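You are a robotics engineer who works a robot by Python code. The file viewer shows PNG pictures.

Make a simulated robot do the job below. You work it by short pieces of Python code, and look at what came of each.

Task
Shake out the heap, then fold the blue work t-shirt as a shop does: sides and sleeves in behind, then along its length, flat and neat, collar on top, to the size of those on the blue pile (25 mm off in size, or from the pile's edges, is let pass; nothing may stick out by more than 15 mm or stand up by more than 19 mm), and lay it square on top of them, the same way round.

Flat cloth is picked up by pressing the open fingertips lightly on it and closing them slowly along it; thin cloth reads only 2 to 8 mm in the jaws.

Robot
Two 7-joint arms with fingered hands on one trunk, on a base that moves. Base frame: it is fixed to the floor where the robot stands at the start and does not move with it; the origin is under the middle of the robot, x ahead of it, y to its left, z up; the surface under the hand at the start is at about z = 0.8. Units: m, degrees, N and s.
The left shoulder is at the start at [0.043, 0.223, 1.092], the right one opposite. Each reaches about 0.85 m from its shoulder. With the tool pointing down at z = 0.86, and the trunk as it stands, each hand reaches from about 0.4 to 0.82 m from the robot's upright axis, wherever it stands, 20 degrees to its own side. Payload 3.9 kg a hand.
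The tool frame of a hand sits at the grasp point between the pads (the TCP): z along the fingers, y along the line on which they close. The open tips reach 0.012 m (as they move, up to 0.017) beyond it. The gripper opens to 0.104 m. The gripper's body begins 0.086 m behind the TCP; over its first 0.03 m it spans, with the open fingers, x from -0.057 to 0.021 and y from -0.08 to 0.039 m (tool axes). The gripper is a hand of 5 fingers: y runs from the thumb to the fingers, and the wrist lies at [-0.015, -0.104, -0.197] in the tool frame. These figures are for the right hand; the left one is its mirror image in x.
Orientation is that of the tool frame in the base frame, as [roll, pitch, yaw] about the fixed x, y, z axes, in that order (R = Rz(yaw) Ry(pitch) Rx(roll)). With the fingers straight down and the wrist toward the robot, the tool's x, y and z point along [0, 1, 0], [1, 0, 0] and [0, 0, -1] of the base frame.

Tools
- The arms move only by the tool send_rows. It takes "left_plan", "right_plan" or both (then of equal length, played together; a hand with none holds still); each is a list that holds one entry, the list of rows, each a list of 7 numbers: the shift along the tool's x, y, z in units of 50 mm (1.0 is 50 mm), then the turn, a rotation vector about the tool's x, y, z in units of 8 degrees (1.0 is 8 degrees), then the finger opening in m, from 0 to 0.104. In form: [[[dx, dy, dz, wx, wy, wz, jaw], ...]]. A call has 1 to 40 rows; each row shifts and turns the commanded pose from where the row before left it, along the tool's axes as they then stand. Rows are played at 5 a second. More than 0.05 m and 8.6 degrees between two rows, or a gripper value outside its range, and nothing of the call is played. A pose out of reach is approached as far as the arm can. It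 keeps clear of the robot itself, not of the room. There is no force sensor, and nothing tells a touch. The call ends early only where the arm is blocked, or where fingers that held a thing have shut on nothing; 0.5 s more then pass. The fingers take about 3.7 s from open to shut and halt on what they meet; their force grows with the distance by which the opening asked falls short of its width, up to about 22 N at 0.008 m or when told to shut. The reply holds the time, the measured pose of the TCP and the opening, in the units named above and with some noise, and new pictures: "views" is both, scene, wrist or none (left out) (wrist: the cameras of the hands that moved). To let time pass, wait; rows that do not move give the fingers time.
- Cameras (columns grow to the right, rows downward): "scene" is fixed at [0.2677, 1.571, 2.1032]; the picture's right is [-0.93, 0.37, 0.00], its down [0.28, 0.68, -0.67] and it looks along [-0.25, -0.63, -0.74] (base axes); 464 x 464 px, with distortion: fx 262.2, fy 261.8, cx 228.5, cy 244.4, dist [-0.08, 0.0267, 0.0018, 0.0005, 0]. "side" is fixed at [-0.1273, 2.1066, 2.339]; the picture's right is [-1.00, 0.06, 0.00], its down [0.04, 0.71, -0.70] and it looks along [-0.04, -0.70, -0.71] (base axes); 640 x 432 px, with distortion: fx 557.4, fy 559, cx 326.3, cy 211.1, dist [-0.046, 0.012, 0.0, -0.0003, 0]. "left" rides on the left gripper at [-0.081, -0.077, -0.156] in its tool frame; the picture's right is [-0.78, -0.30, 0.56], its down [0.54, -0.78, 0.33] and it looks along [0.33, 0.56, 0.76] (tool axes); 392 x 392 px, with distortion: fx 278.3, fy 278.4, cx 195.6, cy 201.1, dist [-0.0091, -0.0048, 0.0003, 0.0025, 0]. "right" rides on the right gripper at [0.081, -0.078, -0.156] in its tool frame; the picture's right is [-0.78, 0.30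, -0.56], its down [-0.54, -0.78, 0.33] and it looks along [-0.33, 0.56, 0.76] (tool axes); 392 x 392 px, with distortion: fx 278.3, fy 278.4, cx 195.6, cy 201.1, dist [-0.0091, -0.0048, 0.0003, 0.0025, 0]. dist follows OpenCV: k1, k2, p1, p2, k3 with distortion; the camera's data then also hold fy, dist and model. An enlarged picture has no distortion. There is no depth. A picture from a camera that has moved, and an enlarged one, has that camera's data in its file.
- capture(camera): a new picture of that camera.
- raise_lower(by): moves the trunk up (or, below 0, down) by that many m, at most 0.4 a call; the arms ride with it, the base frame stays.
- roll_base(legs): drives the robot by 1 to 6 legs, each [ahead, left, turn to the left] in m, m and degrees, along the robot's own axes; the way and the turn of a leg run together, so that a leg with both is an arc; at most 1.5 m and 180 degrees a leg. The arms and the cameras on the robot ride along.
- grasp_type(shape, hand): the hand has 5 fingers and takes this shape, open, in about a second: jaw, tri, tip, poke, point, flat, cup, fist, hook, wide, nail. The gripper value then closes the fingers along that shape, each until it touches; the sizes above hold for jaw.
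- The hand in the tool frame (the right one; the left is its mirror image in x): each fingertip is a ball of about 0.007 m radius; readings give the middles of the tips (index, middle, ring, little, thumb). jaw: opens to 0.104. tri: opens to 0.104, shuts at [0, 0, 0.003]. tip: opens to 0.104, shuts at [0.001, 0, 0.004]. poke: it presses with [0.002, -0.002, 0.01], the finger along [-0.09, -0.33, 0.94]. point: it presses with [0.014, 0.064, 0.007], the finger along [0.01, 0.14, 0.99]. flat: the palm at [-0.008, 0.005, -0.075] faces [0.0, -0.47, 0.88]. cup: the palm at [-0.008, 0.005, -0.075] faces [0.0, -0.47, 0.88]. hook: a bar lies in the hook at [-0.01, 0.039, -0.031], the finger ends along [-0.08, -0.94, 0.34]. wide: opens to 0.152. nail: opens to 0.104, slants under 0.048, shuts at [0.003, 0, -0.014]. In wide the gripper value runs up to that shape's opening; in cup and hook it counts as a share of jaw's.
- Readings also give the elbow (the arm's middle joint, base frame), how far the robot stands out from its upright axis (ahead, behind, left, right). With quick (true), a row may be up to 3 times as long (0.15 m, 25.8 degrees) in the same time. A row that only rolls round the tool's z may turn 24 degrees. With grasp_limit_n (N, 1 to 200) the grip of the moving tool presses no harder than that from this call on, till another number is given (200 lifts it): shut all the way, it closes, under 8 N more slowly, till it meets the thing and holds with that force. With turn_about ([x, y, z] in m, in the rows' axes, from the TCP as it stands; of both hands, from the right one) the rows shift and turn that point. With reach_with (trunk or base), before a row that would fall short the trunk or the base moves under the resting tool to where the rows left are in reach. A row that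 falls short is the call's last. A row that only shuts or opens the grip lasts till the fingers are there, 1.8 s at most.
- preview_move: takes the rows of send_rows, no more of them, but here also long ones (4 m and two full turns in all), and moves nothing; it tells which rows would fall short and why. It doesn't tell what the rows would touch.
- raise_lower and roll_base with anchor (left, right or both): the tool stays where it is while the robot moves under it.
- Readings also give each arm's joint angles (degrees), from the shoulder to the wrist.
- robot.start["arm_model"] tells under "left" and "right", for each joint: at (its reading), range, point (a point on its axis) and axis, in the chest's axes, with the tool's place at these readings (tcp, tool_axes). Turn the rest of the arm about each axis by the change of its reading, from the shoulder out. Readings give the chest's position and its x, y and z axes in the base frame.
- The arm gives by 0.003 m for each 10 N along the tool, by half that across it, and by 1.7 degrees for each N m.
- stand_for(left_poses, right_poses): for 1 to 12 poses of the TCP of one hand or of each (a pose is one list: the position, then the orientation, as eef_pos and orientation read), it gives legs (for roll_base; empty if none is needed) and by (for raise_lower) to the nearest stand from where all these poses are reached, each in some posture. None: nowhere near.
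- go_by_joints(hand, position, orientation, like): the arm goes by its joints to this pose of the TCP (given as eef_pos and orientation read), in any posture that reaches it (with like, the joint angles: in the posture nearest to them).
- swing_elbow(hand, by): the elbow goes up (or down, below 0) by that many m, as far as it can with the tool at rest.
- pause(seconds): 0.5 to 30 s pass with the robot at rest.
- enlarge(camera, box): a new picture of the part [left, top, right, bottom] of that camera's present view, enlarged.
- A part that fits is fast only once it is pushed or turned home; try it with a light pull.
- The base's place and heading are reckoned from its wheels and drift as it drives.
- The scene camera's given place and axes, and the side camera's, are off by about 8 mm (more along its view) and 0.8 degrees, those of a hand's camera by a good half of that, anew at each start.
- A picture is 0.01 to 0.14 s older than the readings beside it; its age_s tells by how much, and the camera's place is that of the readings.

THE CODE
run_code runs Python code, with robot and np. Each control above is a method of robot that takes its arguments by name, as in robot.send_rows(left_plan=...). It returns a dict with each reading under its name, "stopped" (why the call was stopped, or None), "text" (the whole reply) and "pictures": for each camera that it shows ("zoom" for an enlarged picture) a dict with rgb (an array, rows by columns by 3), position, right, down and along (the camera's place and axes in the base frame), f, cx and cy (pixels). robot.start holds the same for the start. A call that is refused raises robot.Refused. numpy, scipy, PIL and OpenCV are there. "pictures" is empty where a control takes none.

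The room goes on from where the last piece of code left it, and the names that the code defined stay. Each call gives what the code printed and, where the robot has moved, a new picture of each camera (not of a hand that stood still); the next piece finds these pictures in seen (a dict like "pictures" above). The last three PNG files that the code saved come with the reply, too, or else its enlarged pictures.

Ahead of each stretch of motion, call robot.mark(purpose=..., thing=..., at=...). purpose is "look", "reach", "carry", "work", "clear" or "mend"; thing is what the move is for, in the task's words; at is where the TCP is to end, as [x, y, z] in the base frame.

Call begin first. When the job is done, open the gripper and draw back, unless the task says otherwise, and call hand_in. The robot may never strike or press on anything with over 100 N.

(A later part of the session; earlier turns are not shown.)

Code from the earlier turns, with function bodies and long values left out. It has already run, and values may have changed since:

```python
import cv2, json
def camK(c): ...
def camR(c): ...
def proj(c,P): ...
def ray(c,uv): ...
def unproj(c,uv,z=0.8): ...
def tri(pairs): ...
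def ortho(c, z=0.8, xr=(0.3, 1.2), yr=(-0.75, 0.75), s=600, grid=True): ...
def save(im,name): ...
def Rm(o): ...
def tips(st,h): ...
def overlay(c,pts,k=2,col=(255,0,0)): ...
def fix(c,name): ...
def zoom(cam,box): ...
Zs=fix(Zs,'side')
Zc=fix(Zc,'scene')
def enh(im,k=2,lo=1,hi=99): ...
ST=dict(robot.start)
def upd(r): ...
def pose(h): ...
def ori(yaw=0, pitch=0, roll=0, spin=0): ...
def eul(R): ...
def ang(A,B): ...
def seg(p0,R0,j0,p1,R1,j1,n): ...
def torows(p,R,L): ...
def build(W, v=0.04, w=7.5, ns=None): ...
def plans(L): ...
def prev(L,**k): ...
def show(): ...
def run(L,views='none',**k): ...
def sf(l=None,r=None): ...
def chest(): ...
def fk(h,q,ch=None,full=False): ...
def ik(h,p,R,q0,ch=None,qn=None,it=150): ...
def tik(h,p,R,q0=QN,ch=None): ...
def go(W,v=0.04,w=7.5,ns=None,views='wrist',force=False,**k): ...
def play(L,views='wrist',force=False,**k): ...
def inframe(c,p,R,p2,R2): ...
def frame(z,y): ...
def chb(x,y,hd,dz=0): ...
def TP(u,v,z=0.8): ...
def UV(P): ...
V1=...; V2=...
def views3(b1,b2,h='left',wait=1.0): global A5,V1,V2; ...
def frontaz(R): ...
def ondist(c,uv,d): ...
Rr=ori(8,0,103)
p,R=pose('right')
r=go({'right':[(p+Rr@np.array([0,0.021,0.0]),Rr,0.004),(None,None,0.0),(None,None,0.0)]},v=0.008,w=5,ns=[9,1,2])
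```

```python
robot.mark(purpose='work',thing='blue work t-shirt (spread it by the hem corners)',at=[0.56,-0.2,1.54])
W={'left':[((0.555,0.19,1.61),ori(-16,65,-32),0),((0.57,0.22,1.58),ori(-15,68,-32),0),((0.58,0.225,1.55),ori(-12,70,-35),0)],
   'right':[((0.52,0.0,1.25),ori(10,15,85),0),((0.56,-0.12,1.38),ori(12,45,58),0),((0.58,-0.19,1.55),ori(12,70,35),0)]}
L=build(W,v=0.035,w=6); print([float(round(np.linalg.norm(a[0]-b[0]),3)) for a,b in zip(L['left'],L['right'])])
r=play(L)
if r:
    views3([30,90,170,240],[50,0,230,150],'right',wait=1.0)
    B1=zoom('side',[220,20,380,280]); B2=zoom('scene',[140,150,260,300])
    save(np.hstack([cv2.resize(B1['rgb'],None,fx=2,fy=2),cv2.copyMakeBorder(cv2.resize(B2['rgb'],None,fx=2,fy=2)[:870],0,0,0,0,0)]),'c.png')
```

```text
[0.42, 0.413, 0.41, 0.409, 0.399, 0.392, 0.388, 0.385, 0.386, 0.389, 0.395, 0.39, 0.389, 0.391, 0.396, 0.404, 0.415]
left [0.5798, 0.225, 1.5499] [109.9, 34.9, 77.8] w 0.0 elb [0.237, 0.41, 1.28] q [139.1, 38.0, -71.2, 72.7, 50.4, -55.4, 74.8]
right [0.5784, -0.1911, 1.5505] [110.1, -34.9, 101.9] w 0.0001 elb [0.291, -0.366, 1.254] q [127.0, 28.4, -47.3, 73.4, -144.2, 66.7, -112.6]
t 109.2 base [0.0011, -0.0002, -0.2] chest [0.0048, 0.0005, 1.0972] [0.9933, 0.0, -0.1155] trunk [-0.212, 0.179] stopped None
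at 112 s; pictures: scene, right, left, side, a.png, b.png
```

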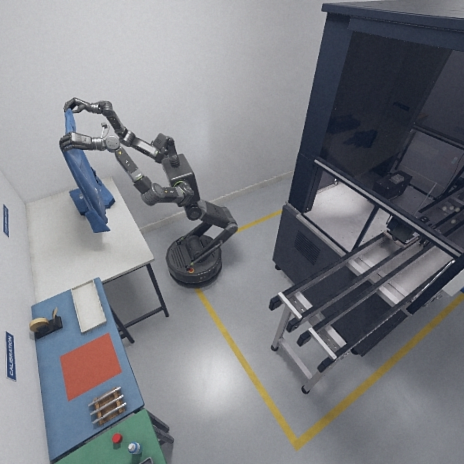

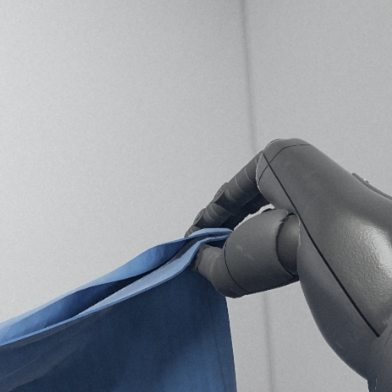

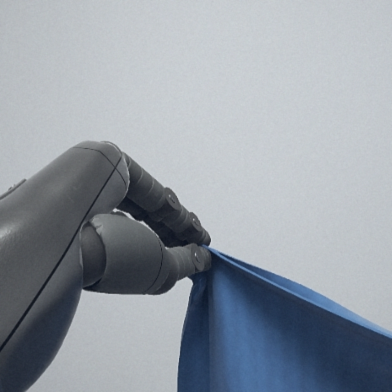

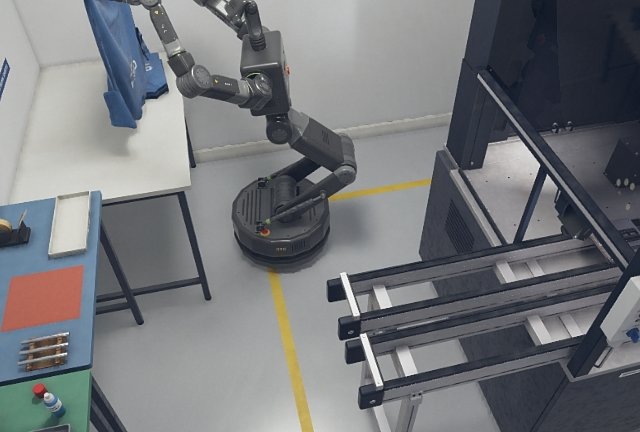

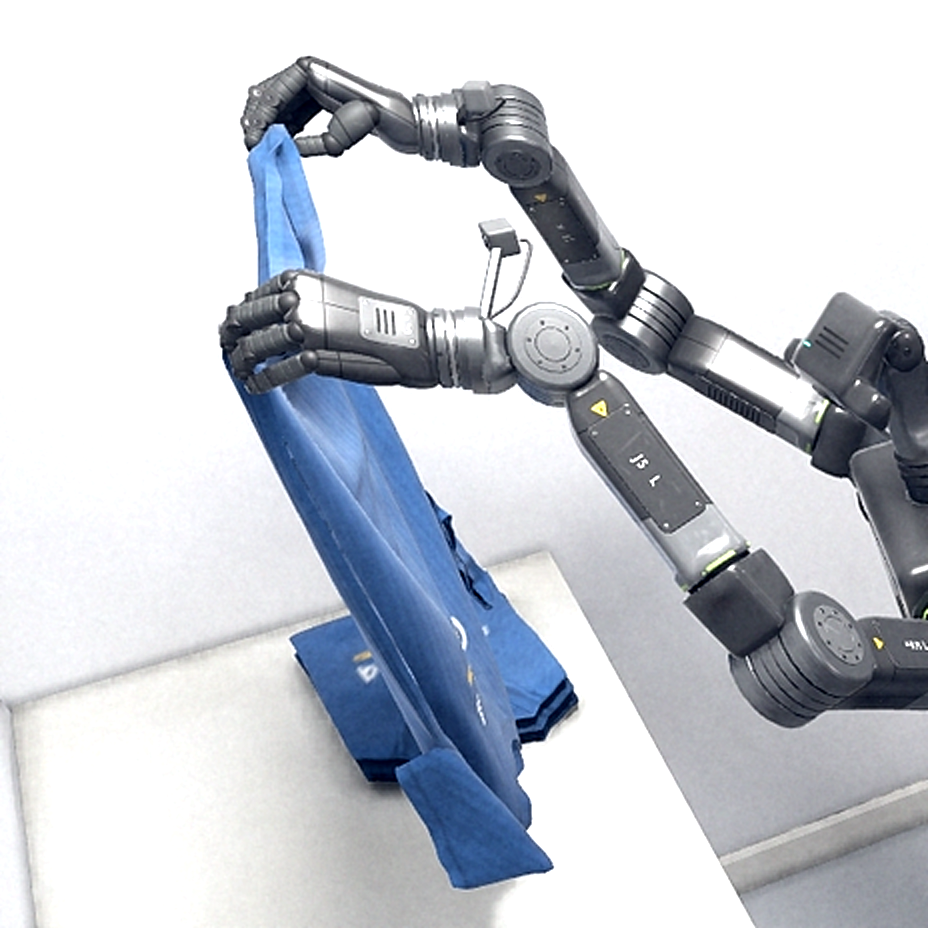

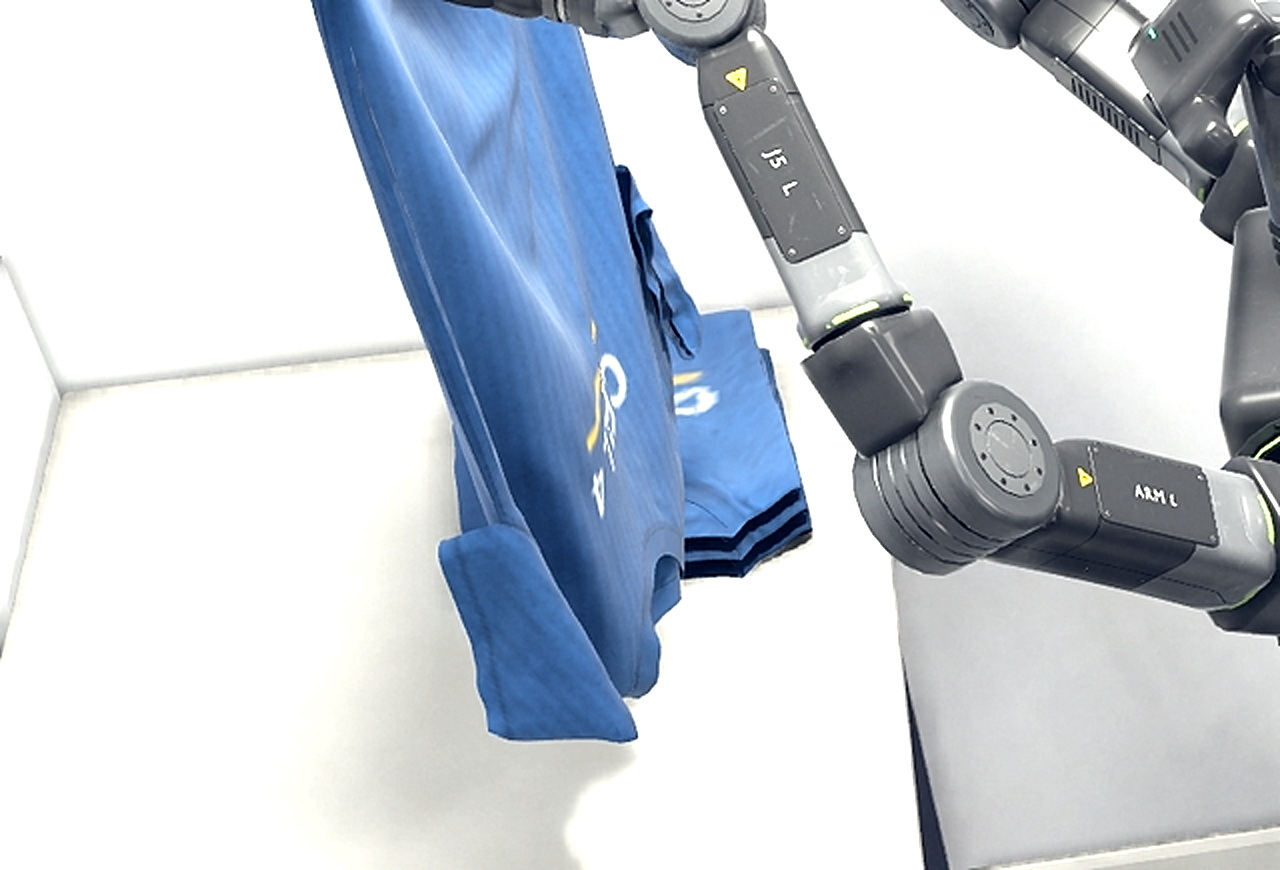

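```python
V3=zoom('scene',[88,165,118,195]); V4=zoom('side',[120,22,160,70])
save(enh(V3['rgb']),'a.png'); save(enh(V4['rgb']),'b.png')
for k,a,b in[('top',(428,492),(620,167)),('tip1',(450,517),(651,212)),('low',(490,608),(690,358))]:
    P,e=tri([(V1,np.array(a)/2),(V2,np.array(b)/2)]); print(k,P.round(3),e)
save(B1['rgb'],'c.png')
```

```text
top [ 0.566 -0.171  1.191] [array([-0.1, -0.4]), array([0.1, 0.8])]
tip1 [ 0.561 -0.202  1.139] [array([-0. ,  0.1]), array([0.1, 0.1])]
low [ 0.563 -0.212  1.008] [array([-0. ,  0.3]), array([ 0.2, -0.2])]
at 113 s; pictures: a.png, b.png, c.png
```

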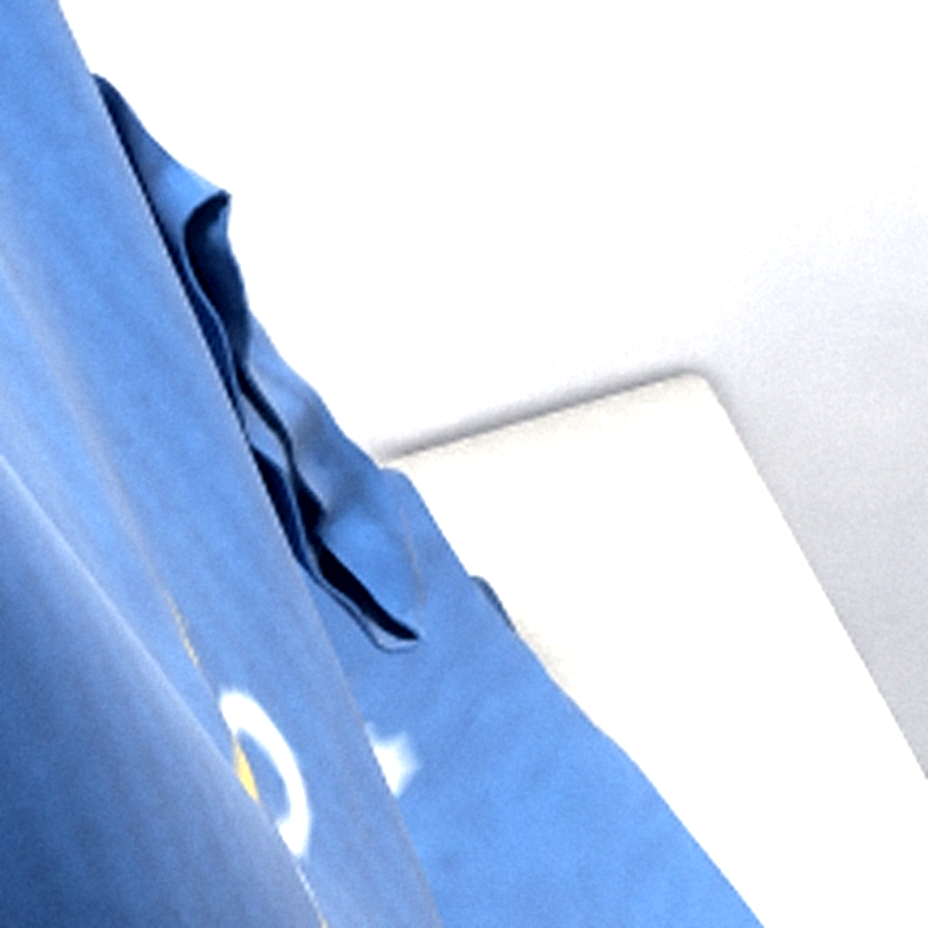

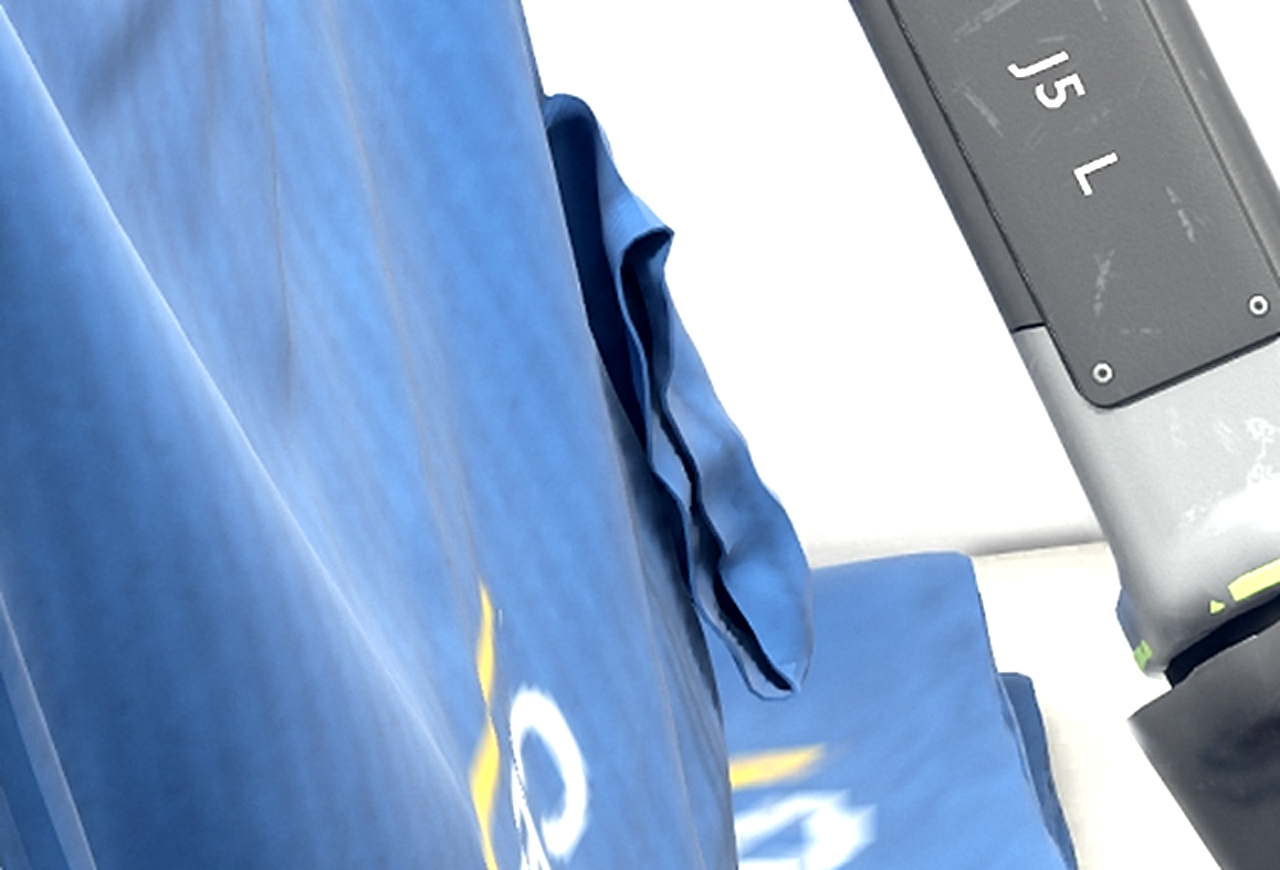

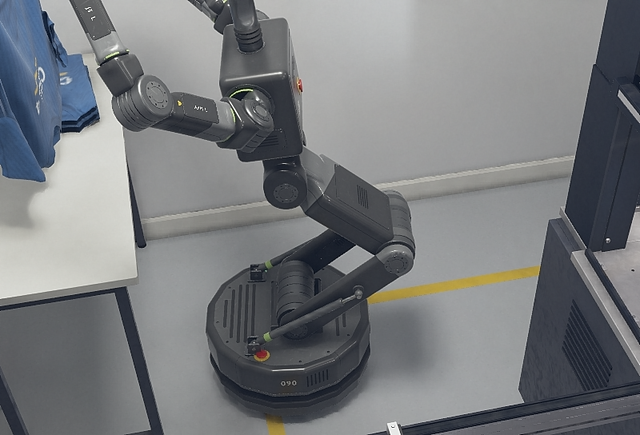

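```python
print(tri([(fix(seen['side'],'side'),(279,131)),(fix(seen['scene'],'scene'),(193,213))]))
QL=[100,40,-75,95,70,-75,50]; QR=[100,40,-75,95,-110,75,-130]
for dz in(0.0,0.17):
    ch=chb(0,0,0,dz); print('dz',dz)
    for p,R in[((0.82,0.21,1.5),ori(-5,80,-30)),((0.76,0.21,1.5),ori(-5,80,-30)),((0.18,0.21,0.83),ori(-30,0)),((0.18,0.21,0.83),ori(0,-20)),((0.22,0.21,0.83),ori(-45,10)),((0.28,0.21,0.83),ori(-20,15)),((0.36,0.21,0.83),ori(-10,30)),((0.78,0.21,0.815),ori(0,0)),((0.72,0.3,0.815),ori(-60,0))]:
        tik('left',p,R,QL,ch)
```

```text
(array([-0.0262327 ,  0.05298712,  0.77718219]), [array([-0. ,  0.2]), array([ 0. , -0.1])])
dz 0.0
left [0.82 0.21 1.5 ] [ 129.    1. -135.    5.   68.  -12.   96.] err 0.026 0.8 elb [0.33 0.21 1.26]
left [0.76 0.21 1.5 ] [124.  16. -69.  39.  12. -34.  88.] err 0.0 0.0 elb [0.32 0.3  1.25]
left [0.18 0.21 0.83] [  58.  146. -101.  143.   47.  -20.   15.] err 0.3 32.6 elb [-0.16  0.42  1.25]
left [0.18 0.21 0.83] [ 80.  93. -95. 143.  52. -84.  82.] err 0.187 29.9 elb [0.05 0.55 1.09]
left [0.22 0.21 0.83] [  70.  118. -104.  143.   49.  -20.   10.] err 0.157 17.8 elb [-0.08  0.52  1.15]
left [0.28 0.21 0.83] [  80.  105. -117.  143.   -1.  -45.   71.] err 0.182 21.2 elb [-0.02  0.54  1.1 ]
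left [0.36 0.21 0.83] [  61.   80. -102.  143.  -27.  -65.   96.] err 0.069 8.6 elb [0.1  0.54 1.04]
left [0.78 0.21 0.82] [ 88.   6. -78.  12.  73. -47.   8.] err 0.006 0.2 elb [0.37 0.24 1.05]
left [0.72 0.3  0.82] [ 88.  16. -58.   3.  97. -74. -81.] err 0.03 1.3 elb [0.36 0.3  1.06]
dz 0.17
left [0.82 0.21 1.5 ] [103.  20. -63.  50. -18. -34. 110.] err 0.0 0.0 elb [0.36 0.32 1.31]
left [0.76 0.21 1.5 ] [ 98.  29. -58.  73. -12. -46. 101.] err 0.0 0.0 elb [0.34 0.37 1.28]
left [0.18 0.21 0.83] [  42.   77. -114.  142.  -29.  -51.   83.] err 0.0 0.0 elb [0.09 0.54 1.18]
left [0.18 0.21 0.83] [  48.   66. -106.  143.   10.  -76.   94.] err 0.005 0.7 elb [0.14 0.51 1.14]
left [0.22 0.21 0.83] [  41.   81. -106.  133.  -42.  -26.   87.] err 0.0 0.0 elb [0.08 0.54 1.2 ]
left [0.28 0.21 0.83] [  44.   71. -109.  133.  -41.  -53.  102.] err 0.0 0.0 elb [0.11 0.53 1.16]
left [0.36 0.21 0.83] [  49.   61. -113.  122.  -51.  -67.  118.] err 0.0 0.0 elb [0.16 0.5  1.13]
left [0.78 0.21 0.82] [ 72.   1. -88.   3.  87. -29.   1.] err 0.06 1.8 elb [0.34 0.21 1.13]
left [0.72 0.3  0.82] [ 73.  15. -58.   3. 104. -61. -91.] err 0.071 1.9 elb [0.34 0.29 1.14]
at 113 s; pictures: none, as the robot has not moved
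```

```python
ch=chb(0,0,0,0.17)
for p,Rs in[((0.84,-0.21,1.5),[(5,80,50),(5,75,65),(0,80,75)]),((0.6,-0.21,1.25),[(15,60,50),(15,50,60)]),((0.4,-0.21,1.05),[(30,30,40),(25,20,45),(20,10,30)]),((0.2,-0.21,0.83),[(30,-15,20),(20,-20,10),(30,-10,35),(10,-20,30),(45,0,20)])]:
    for a in Rs:
        print(a,end=' '); tik('right',p,ori(*a),QR,ch)
```

```text
(5, 80, 50) right [ 0.84 -0.21  1.5 ] [ 124.   12. -123.   37. -163.   37.  -24.] err 0.0 0.2 elb [ 0.34 -0.27  1.4 ]
(5, 75, 65) right [ 0.84 -0.21  1.5 ] [ 117.   14.  -92.   36. -163.   38.  -40.] err 0.0 0.1 elb [ 0.35 -0.28  1.37]
(0, 80, 75) right [ 0.84 -0.21  1.5 ] [ 117.    5.  -93.   26. -163.   48.  -31.] err 0.0 0.0 elb [ 0.35 -0.23  1.37]
(15, 60, 50) right [ 0.6  -0.21  1.25] [  37.   32.  -10.  120. -163.   48. -107.] err 0.001 0.4 elb [ 0.2  -0.39  1.03]
(15, 50, 60) right [ 0.6  -0.21  1.25] [  44.   47.  -19.  116. -147.   43.  -94.] err 0.0 0.0 elb [ 0.2  -0.46  1.09]
(30, 30, 40) right [ 0.4  -0.21  1.05] [  76.   90.  -98.  128. -142.   -6. -105.] err 0.0 0.0 elb [ 0.06 -0.55  1.25]
(25, 20, 45) right [ 0.4  -0.21  1.05] [  20.   88.  -36.  125.  -46.   12. -171.] err 0.016 22.5 elb [ 0.07 -0.55  1.24]
(20, 10, 30) right [ 0.4  -0.21  1.05] [  82.   86.  -90.  131. -101.   26. -141.] err 0.0 0.0 elb [ 0.08 -0.55  1.25]
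(30, -15, 20) right [ 0.2  -0.21  0.83] [  56.   78. -107.  132. -140.   29. -136.] err 0.0 0.0 elb [ 0.1  -0.54  1.2 ]
(20, -20, 10) right [ 0.2  -0.21  0.83] [  54.   74. -104.  138. -156.   49. -114.] err 0.0 0.0 elb [ 0.12 -0.53  1.18]
(30, -10, 35) right [ 0.2  -0.21  0.83] [  25.   81.  -75.  122.  -82.   18. -171.] err 0.014 20.9 elb [ 0.07 -0.54  1.19]
(10, -20, 30) right [ 0.2  -0.21  0.83] [  51.   81. -105.  129. -138.   19. -121.] err 0.0 0.0 elb [ 0.09 -0.54  1.21]
(45, 0, 20) right [ 0.2  -0.21  0.83] [  56.   82. -112.  128. -138.   10. -155.] err 0.0 0.0 elb [ 0.09 -0.55  1.21]
at 113 s; pictures: none, as the robot has not moved
```

```python
robot.mark(purpose='carry',thing='blue work t-shirt (to its place on the table)',at=[0.78,0.33,1.55])
r=upd(robot.roll_base(legs=[[0.215,0.0,10.3]])); show()
r=upd(robot.raise_lower(by=0.16,anchor='both')); show(); print(ST['stands out'])
```

```text
left [0.7409, 0.3463, 1.5502] [109.9, 34.9, 88.2] w 0.0 elb [0.371, 0.467, 1.281] q [139.1, 38.0, -71.2, 72.8, 50.5, -55.5, 74.8]
right [0.8153, -0.0624, 1.5504] [109.9, -35.1, 112.5] w 0.0001 elb [0.565, -0.287, 1.254] q [126.9, 28.5, -47.2, 73.6, -144.3, 66.8, -112.4]
t 115.2 base [0.2112, 0.0214, 10.7] chest [0.2171, 0.0217, 1.0973] [0.9767, 0.1808, -0.1154] trunk [-0.213, 0.178] stopped None
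left [0.7416, 0.3467, 1.549] [110.0, 34.9, 88.3] w 0.0 elb [0.326, 0.52, 1.358] q [116.1, 52.3, -75.9, 100.0, 29.9, -52.2, 98.8]
right [0.8163, -0.0621, 1.5496] [110.0, -35.0, 112.4] w 0.0001 elb [0.548, -0.354, 1.308] q [98.2, 41.6, -50.1, 100.7, -156.2, 63.4, -94.5]
t 118.3 base [0.2111, 0.0213, 10.7] chest [0.1854, 0.0159, 1.2589] [0.9833, 0.182, -0.0035] trunk [-0.373, 0.018] stopped None
[0.6, 0.32, 0.54, 0.51]
at 118 s; pictures: scene, right, left, side
```

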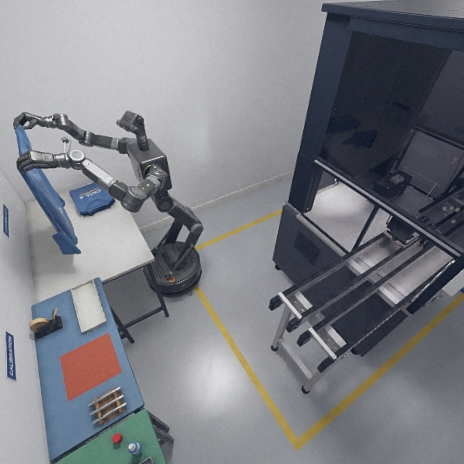

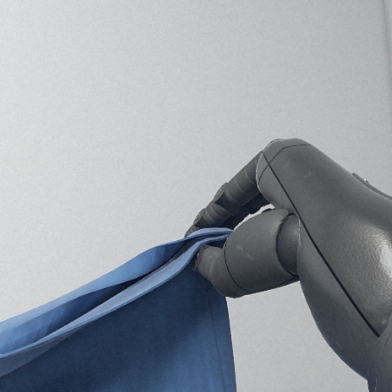

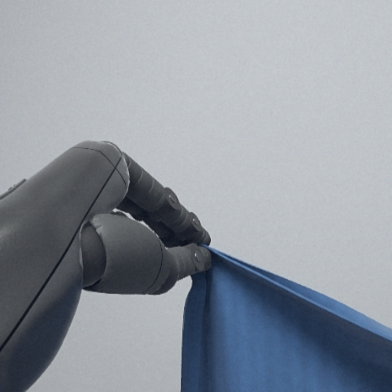

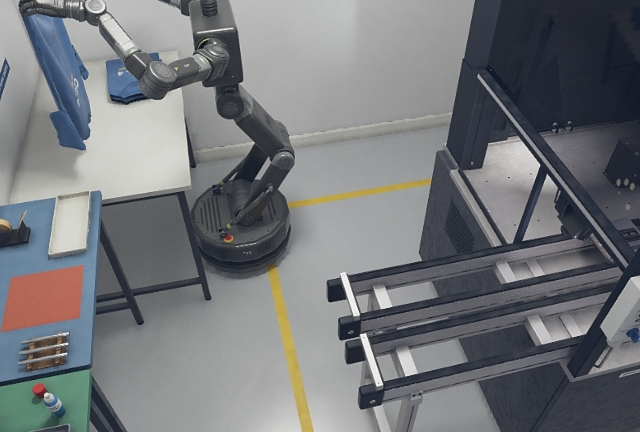

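```python
TH=10.14
def to(yaw=0,pitch=0,roll=0,spin=0): return ori(yaw+TH,pitch,roll,spin)
print('base uv',UV(np.array([*ST['robot x, y, heading'][:2],0])), UV(pose('left')[0]),UV(pose('right')[0]))
T=np.vstack([tips(ST,'left'),tips(ST,'right')])
V1=zoom('scene',[5,108,65,178]); save(overlay(V1,T),'a.png')
uc=0.366; hw=0.213
def lay(pts):
    return {'left':[(TP(uc-hw,v,z),to(-a[0],a[1],-a[2]),0) for v,z,a in pts],'right':[(TP(uc+hw,v,z),to(a[0],a[1],a[2]),0) for v,z,a in pts]}
for vmax in(0.60,0.62,0.64):
    pts=[(vmax,1.52,(5,78,55)),(vmax,1.47,(5,76,55)),(0.42,1.24,(15,58,50)),(0.2,1.02,(22,15,32)),(0.0,0.83,(22,-15,15))]
    prev(build(lay(pts),v=0.045))
```

```text
base uv [[ 0.3624664 -0.1916648  0.       ]] [[0.1356408 0.3876176 1.549    ]] [[0.5510472 0.3891736 1.5496   ]]
preview 28 rows: right hand would fall short: row 9, 10, 11, 12, 13, 14, 15, 16, 17, 18 (row 9: joint 3, 5 at its end (1 is at the shoulder); short by 0.033 m and 3.0 degrees; another posture of the arm reaches the last pose; with reach_with the robot looks for a place from which the rows are in reach)
left fingertips at the last pose, as now bent (base frame): [[0.368, 0.254, 0.825], [0.366, 0.269, 0.824], [0.37, 0.287, 0.823], [0.379, 0.304, 0.83], [0.358, 0.262, 0.828]]
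right fingertips at the last pose, as now bent (base frame): [[0.441, -0.153, 0.825], [0.448, -0.163, 0.822], [0.452, -0.18, 0.822], [0.466, -0.192, 0.83], [0.436, -0.163, 0.829]]
preview 29 rows: right hand would fall short: row 10, 11, 12, 13, 14, 15, 16, 17, 18, 19 (row 10: joint 3, 5 at its end (1 is at the shoulder); short by 0.032 m and 3.0 degrees; another posture of the arm reaches the last pose; with reach_with the robot looks for a place from which the rows are in reach)
left fingertips at the last pose, as now bent (base frame): [[0.368, 0.254, 0.825], [0.366, 0.269, 0.824], [0.37, 0.287, 0.823], [0.379, 0.304, 0.83], [0.358, 0.262, 0.828]]
right fingertips at the last pose, as now bent (base frame): [[0.441, -0.152, 0.825], [0.448, -0.163, 0.821], [0.452, -0.18, 0.822], [0.466, -0.192, 0.83], [0.436, -0.163, 0.829]]
preview 30 rows: left hand would fall short: row 6 (row 6: joint 4 at its end (1 is at the shoulder); short by 0.01 m and 1.0 degrees; another posture of the arm reaches the last pose; with reach_with the robot looks for a place from which the rows are in reach)
right hand would fall short: row 6, 10, 11, 12, 13, 14, 15, 16, 17, 18, 19, 20 (row 6: the arm is stretched; short by 0.006 m and 0.0 degrees; another posture of the arm reaches the last pose; with reach_with the robot looks for a place from which the rows are in reach)
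left fingertips at the last pose, as now bent (base frame): [[0.368, 0.255, 0.825], [0.366, 0.27, 0.824], [0.37, 0.288, 0.823], [0.379, 0.304, 0.83], [0.358, 0.263, 0.828]]
right fingertips at the last pose, as now bent (base frame): [[0.441, -0.153, 0.825], [0.448, -0.163, 0.821], [0.452, -0.18, 0.822], [0.466, -0.192, 0.83], [0.436, -0.164, 0.829]]
at 120 s; pictures: scene, side, a.png
```

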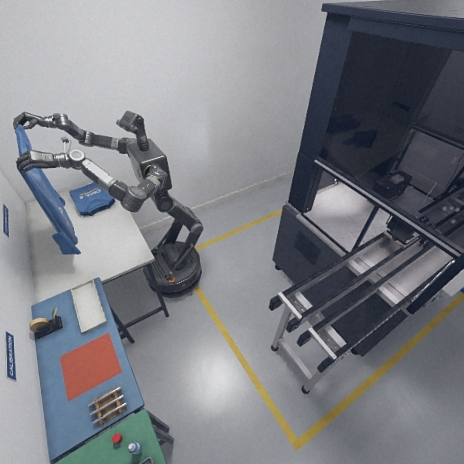

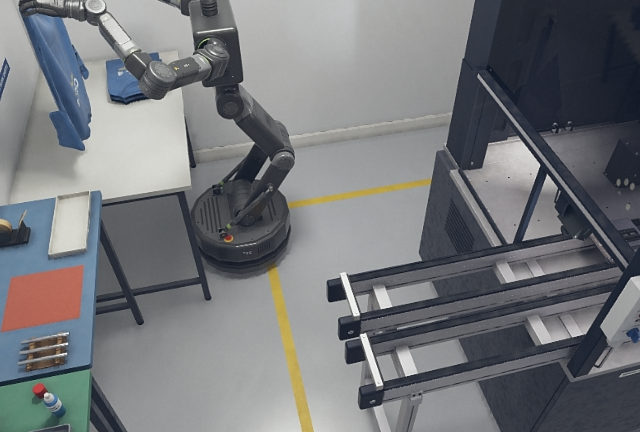

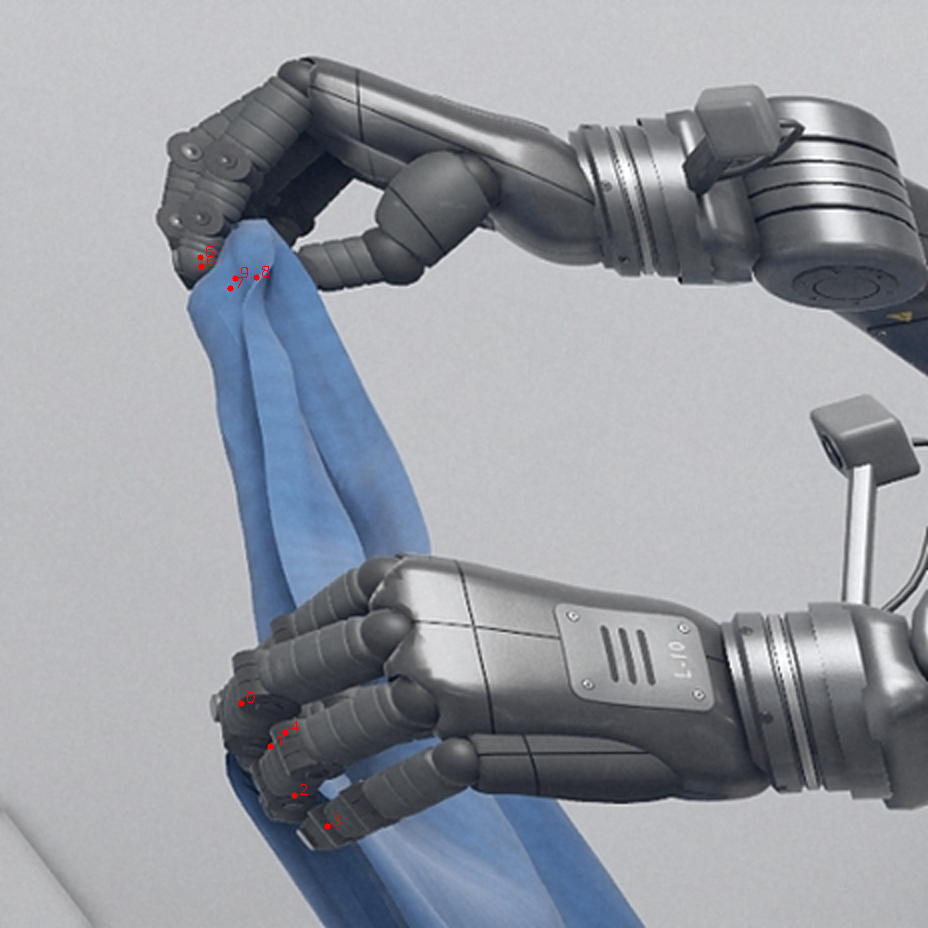

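```python
for mid in[[(5,74,45),(5,66,45),(15,30,35),(22,0,25)],[(8,72,40),(8,64,40),(15,25,25),(20,-5,18)],[(10,75,35),(10,68,35),(25,35,25),(25,0,15)]]:
    pts=[(0.615,1.49,mid[0]),(0.61,1.44,mid[1]),(0.41,1.235,mid[2]),(0.2,1.025,mid[3]),(0.0,0.83,(22,-18,12))]
    t=robot.preview_move(**plans(build(lay(pts),v=0.048,w=8.4)))['text']; print([l for l in t.split('\n') if 'fingertips' not in l])
```

```text
['every row is in reach']
['right hand would fall short: row 4, 5, 23, 24, 25, 26 (row 4: joint 5 at its end (1 is at the shoulder); short by 0.032 m and 1.0 degrees; another posture of the arm reaches the last pose; with reach_with the robot looks for a place from which the rows are in reach)']
['right hand would fall short: row 3, 4, 5, 20, 21, 22, 23, 24, 25, 26 (row 3: joint 5 at its end (1 is at the shoulder); short by 0.031 m and 1.0 degrees; another posture of the arm reaches the last pose; with reach_with the robot looks for a place from which the rows are in reach)']
at 120 s; pictures: scene, side
```

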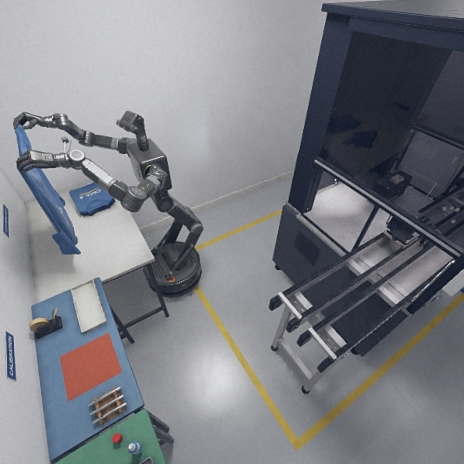

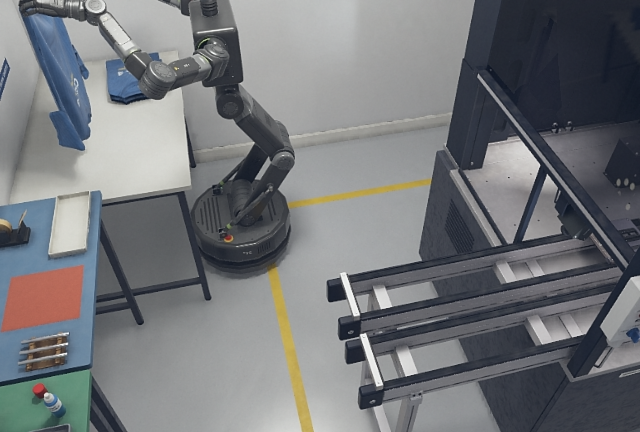

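```python
robot.mark(purpose='work',thing='blue work t-shirt (lay it flat, face down)',at=[float(a) for a in TP(uc-hw,0.0,0.83)])
mid=[(5,74,45),(5,66,45),(15,30,35),(22,0,25)]
pts=[(0.615,1.49,mid[0]),(0.61,1.44,mid[1]),(0.41,1.235,mid[2]),(0.2,1.025,mid[3])]
r=go(lay(pts),v=0.048,w=8.4)
def orthoT(c,z=0.8,ur=(-0.1,1.12),vr=(-0.12,0.78),s=900,grid=0.1):
    W=int((ur[1]-ur[0])*s);H=int((vr[1]-vr[0])*s)
    uu,vv=np.meshgrid(ur[0]+(np.arange(W)+.5)/s, vr[1]-(np.arange(H)+.5)/s); uu=uu.ravel();vv=vv.ravel()
    uv=proj(c,np.c_[0.336+0.176*uu+0.984*vv,0.412-0.984*uu+0.176*vv,np.full(uu.size,z)]).astype(np.float32)
    im=cv2.remap(np.ascontiguousarray(c['rgb']),uv[:,0].reshape(H,W),uv[:,1].reshape(H,W),cv2.INTER_CUBIC)
    im=enh(im,1); o=im.copy()
    if grid:
        for v in np.arange(np.ceil(vr[0]/grid)*grid,vr[1],grid):
            y=int((vr[1]-v)*s); cv2.line(o,(0,y),(W,y),(255,60,60),1)
            for q in(im,o): cv2.putText(q,'%.2f'%v,(2,y-2),0,0.45,(255,0,0),1)
        for u in np.arange(np.ceil(ur[0]/grid)*grid,ur[1],grid):
            x=int((u-ur[0])*s); cv2.line(o,(x,0),(x,H),(255,60,60),1)
            for q in(im,o): cv2.putText(q,'%.2f'%u,(x+2,12),0,0.45,(255,0,0),1)
    return cv2.addWeighted(im,0.7,o,0.3,0)
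def top(z=0.805,**k):
    global Zs,Zc
    Zs=zoom('side',[10,55,205,205]); Zc=zoom('scene',[22,178,156,312])
    save(orthoT(Zs,z,**k),'a.png'); save(orthoT(Zc,z,**k),'b.png'); save(enh(Zs['rgb']),'c.png')
top(ur=(-0.1,0.85))
```

```text
left [0.5617, 0.2968, 1.0263] [179.8, 25.0, 78.3] w 0.0 elb [0.227, 0.567, 1.271] q [100.5, 74.8, -114.1, 120.7, 91.9, -33.0, 28.0]
right [0.6354, -0.1216, 1.026] [179.8, -25.1, 122.1] w 0.0001 elb [0.415, -0.487, 1.282] q [108.8, 75.5, -123.6, 121.1, -86.0, 31.0, -153.6]
t 126.6 base [0.2111, 0.0213, 10.7] chest [0.184, 0.0153, 1.2602] [0.9833, 0.182, -0.0021] trunk [-0.373, 0.018] stopped None
at 127 s; pictures: scene, right, left, side, a.png, b.png, c.png
```

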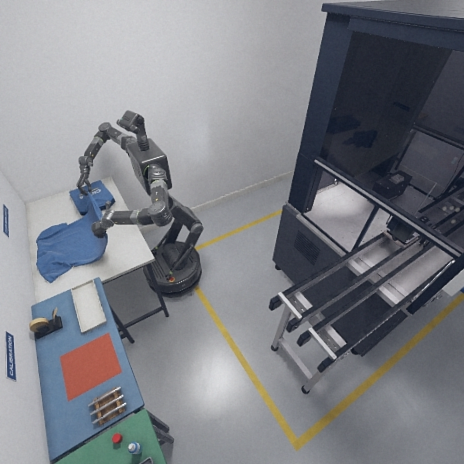

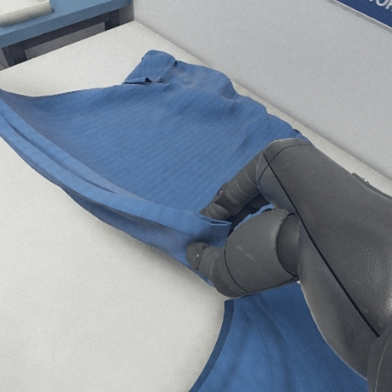

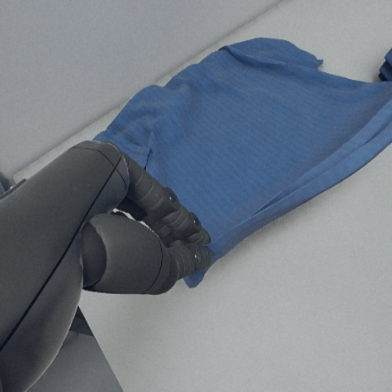

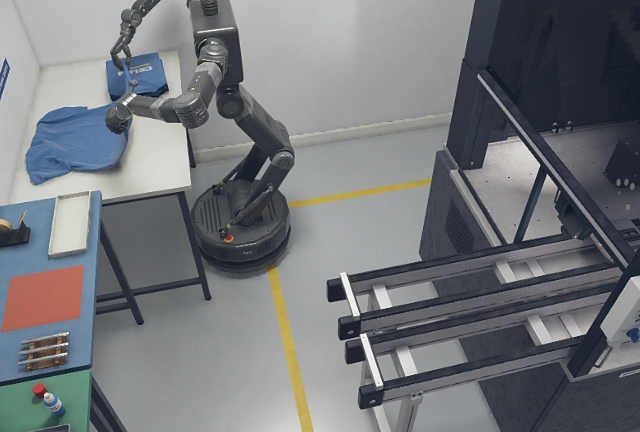

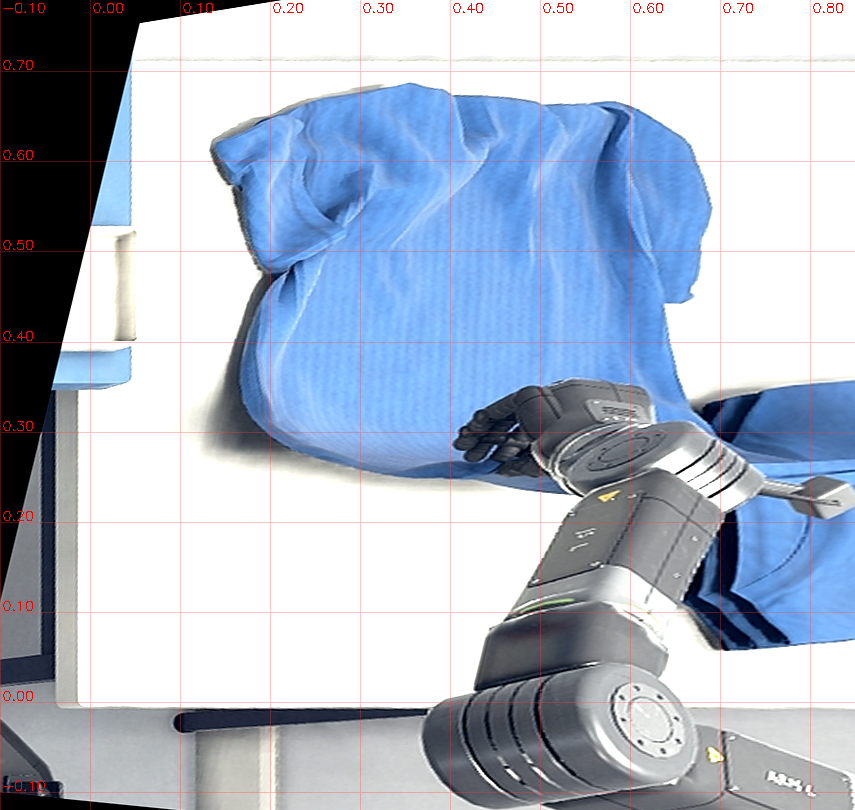

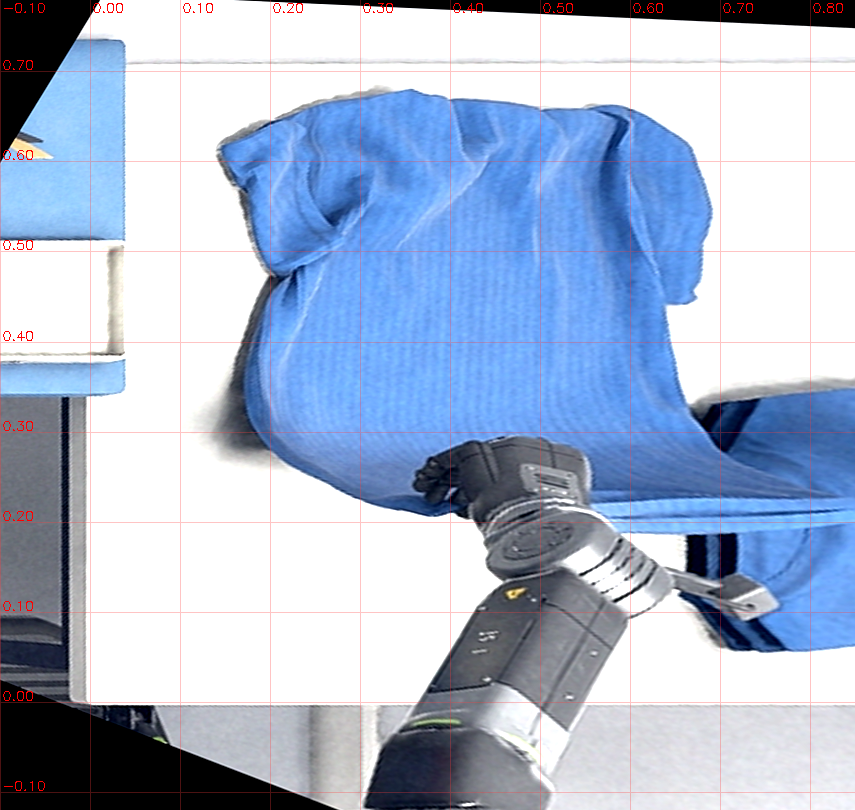

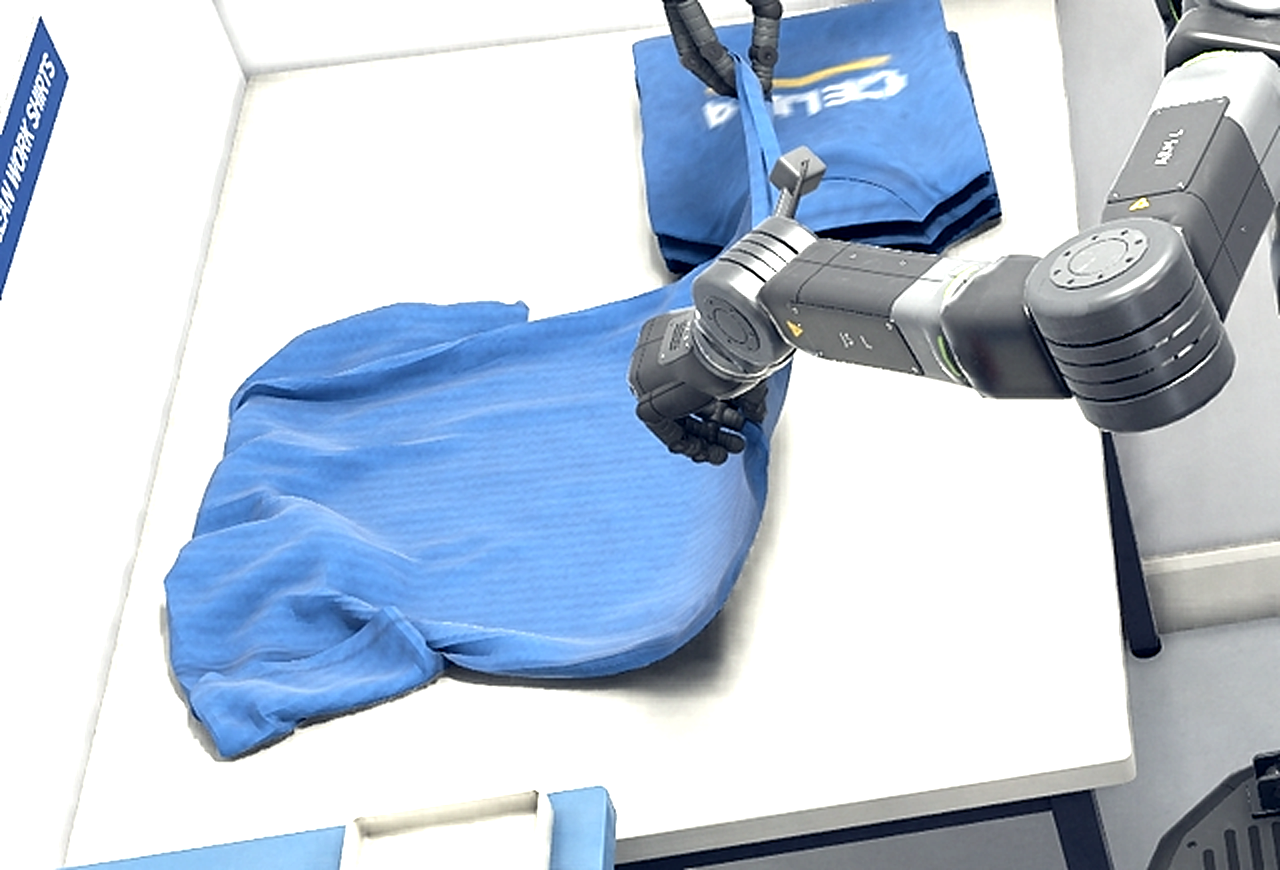

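```python
V4=zoom('side',[20,100,95,190]); V3=zoom('scene',[32,215,92,285]); H24=zoom('right',[110,35,320,170]); H25=zoom('left',[85,20,340,190])
save(enh(V4['rgb']),'a.png'); save(enh(V3['rgb']),'b.png'); save(np.hstack([enh(H24['rgb']),enh(H25['rgb'])]),'c.png')
```

```text
at 127 s; pictures: a.png, b.png, c.png
```

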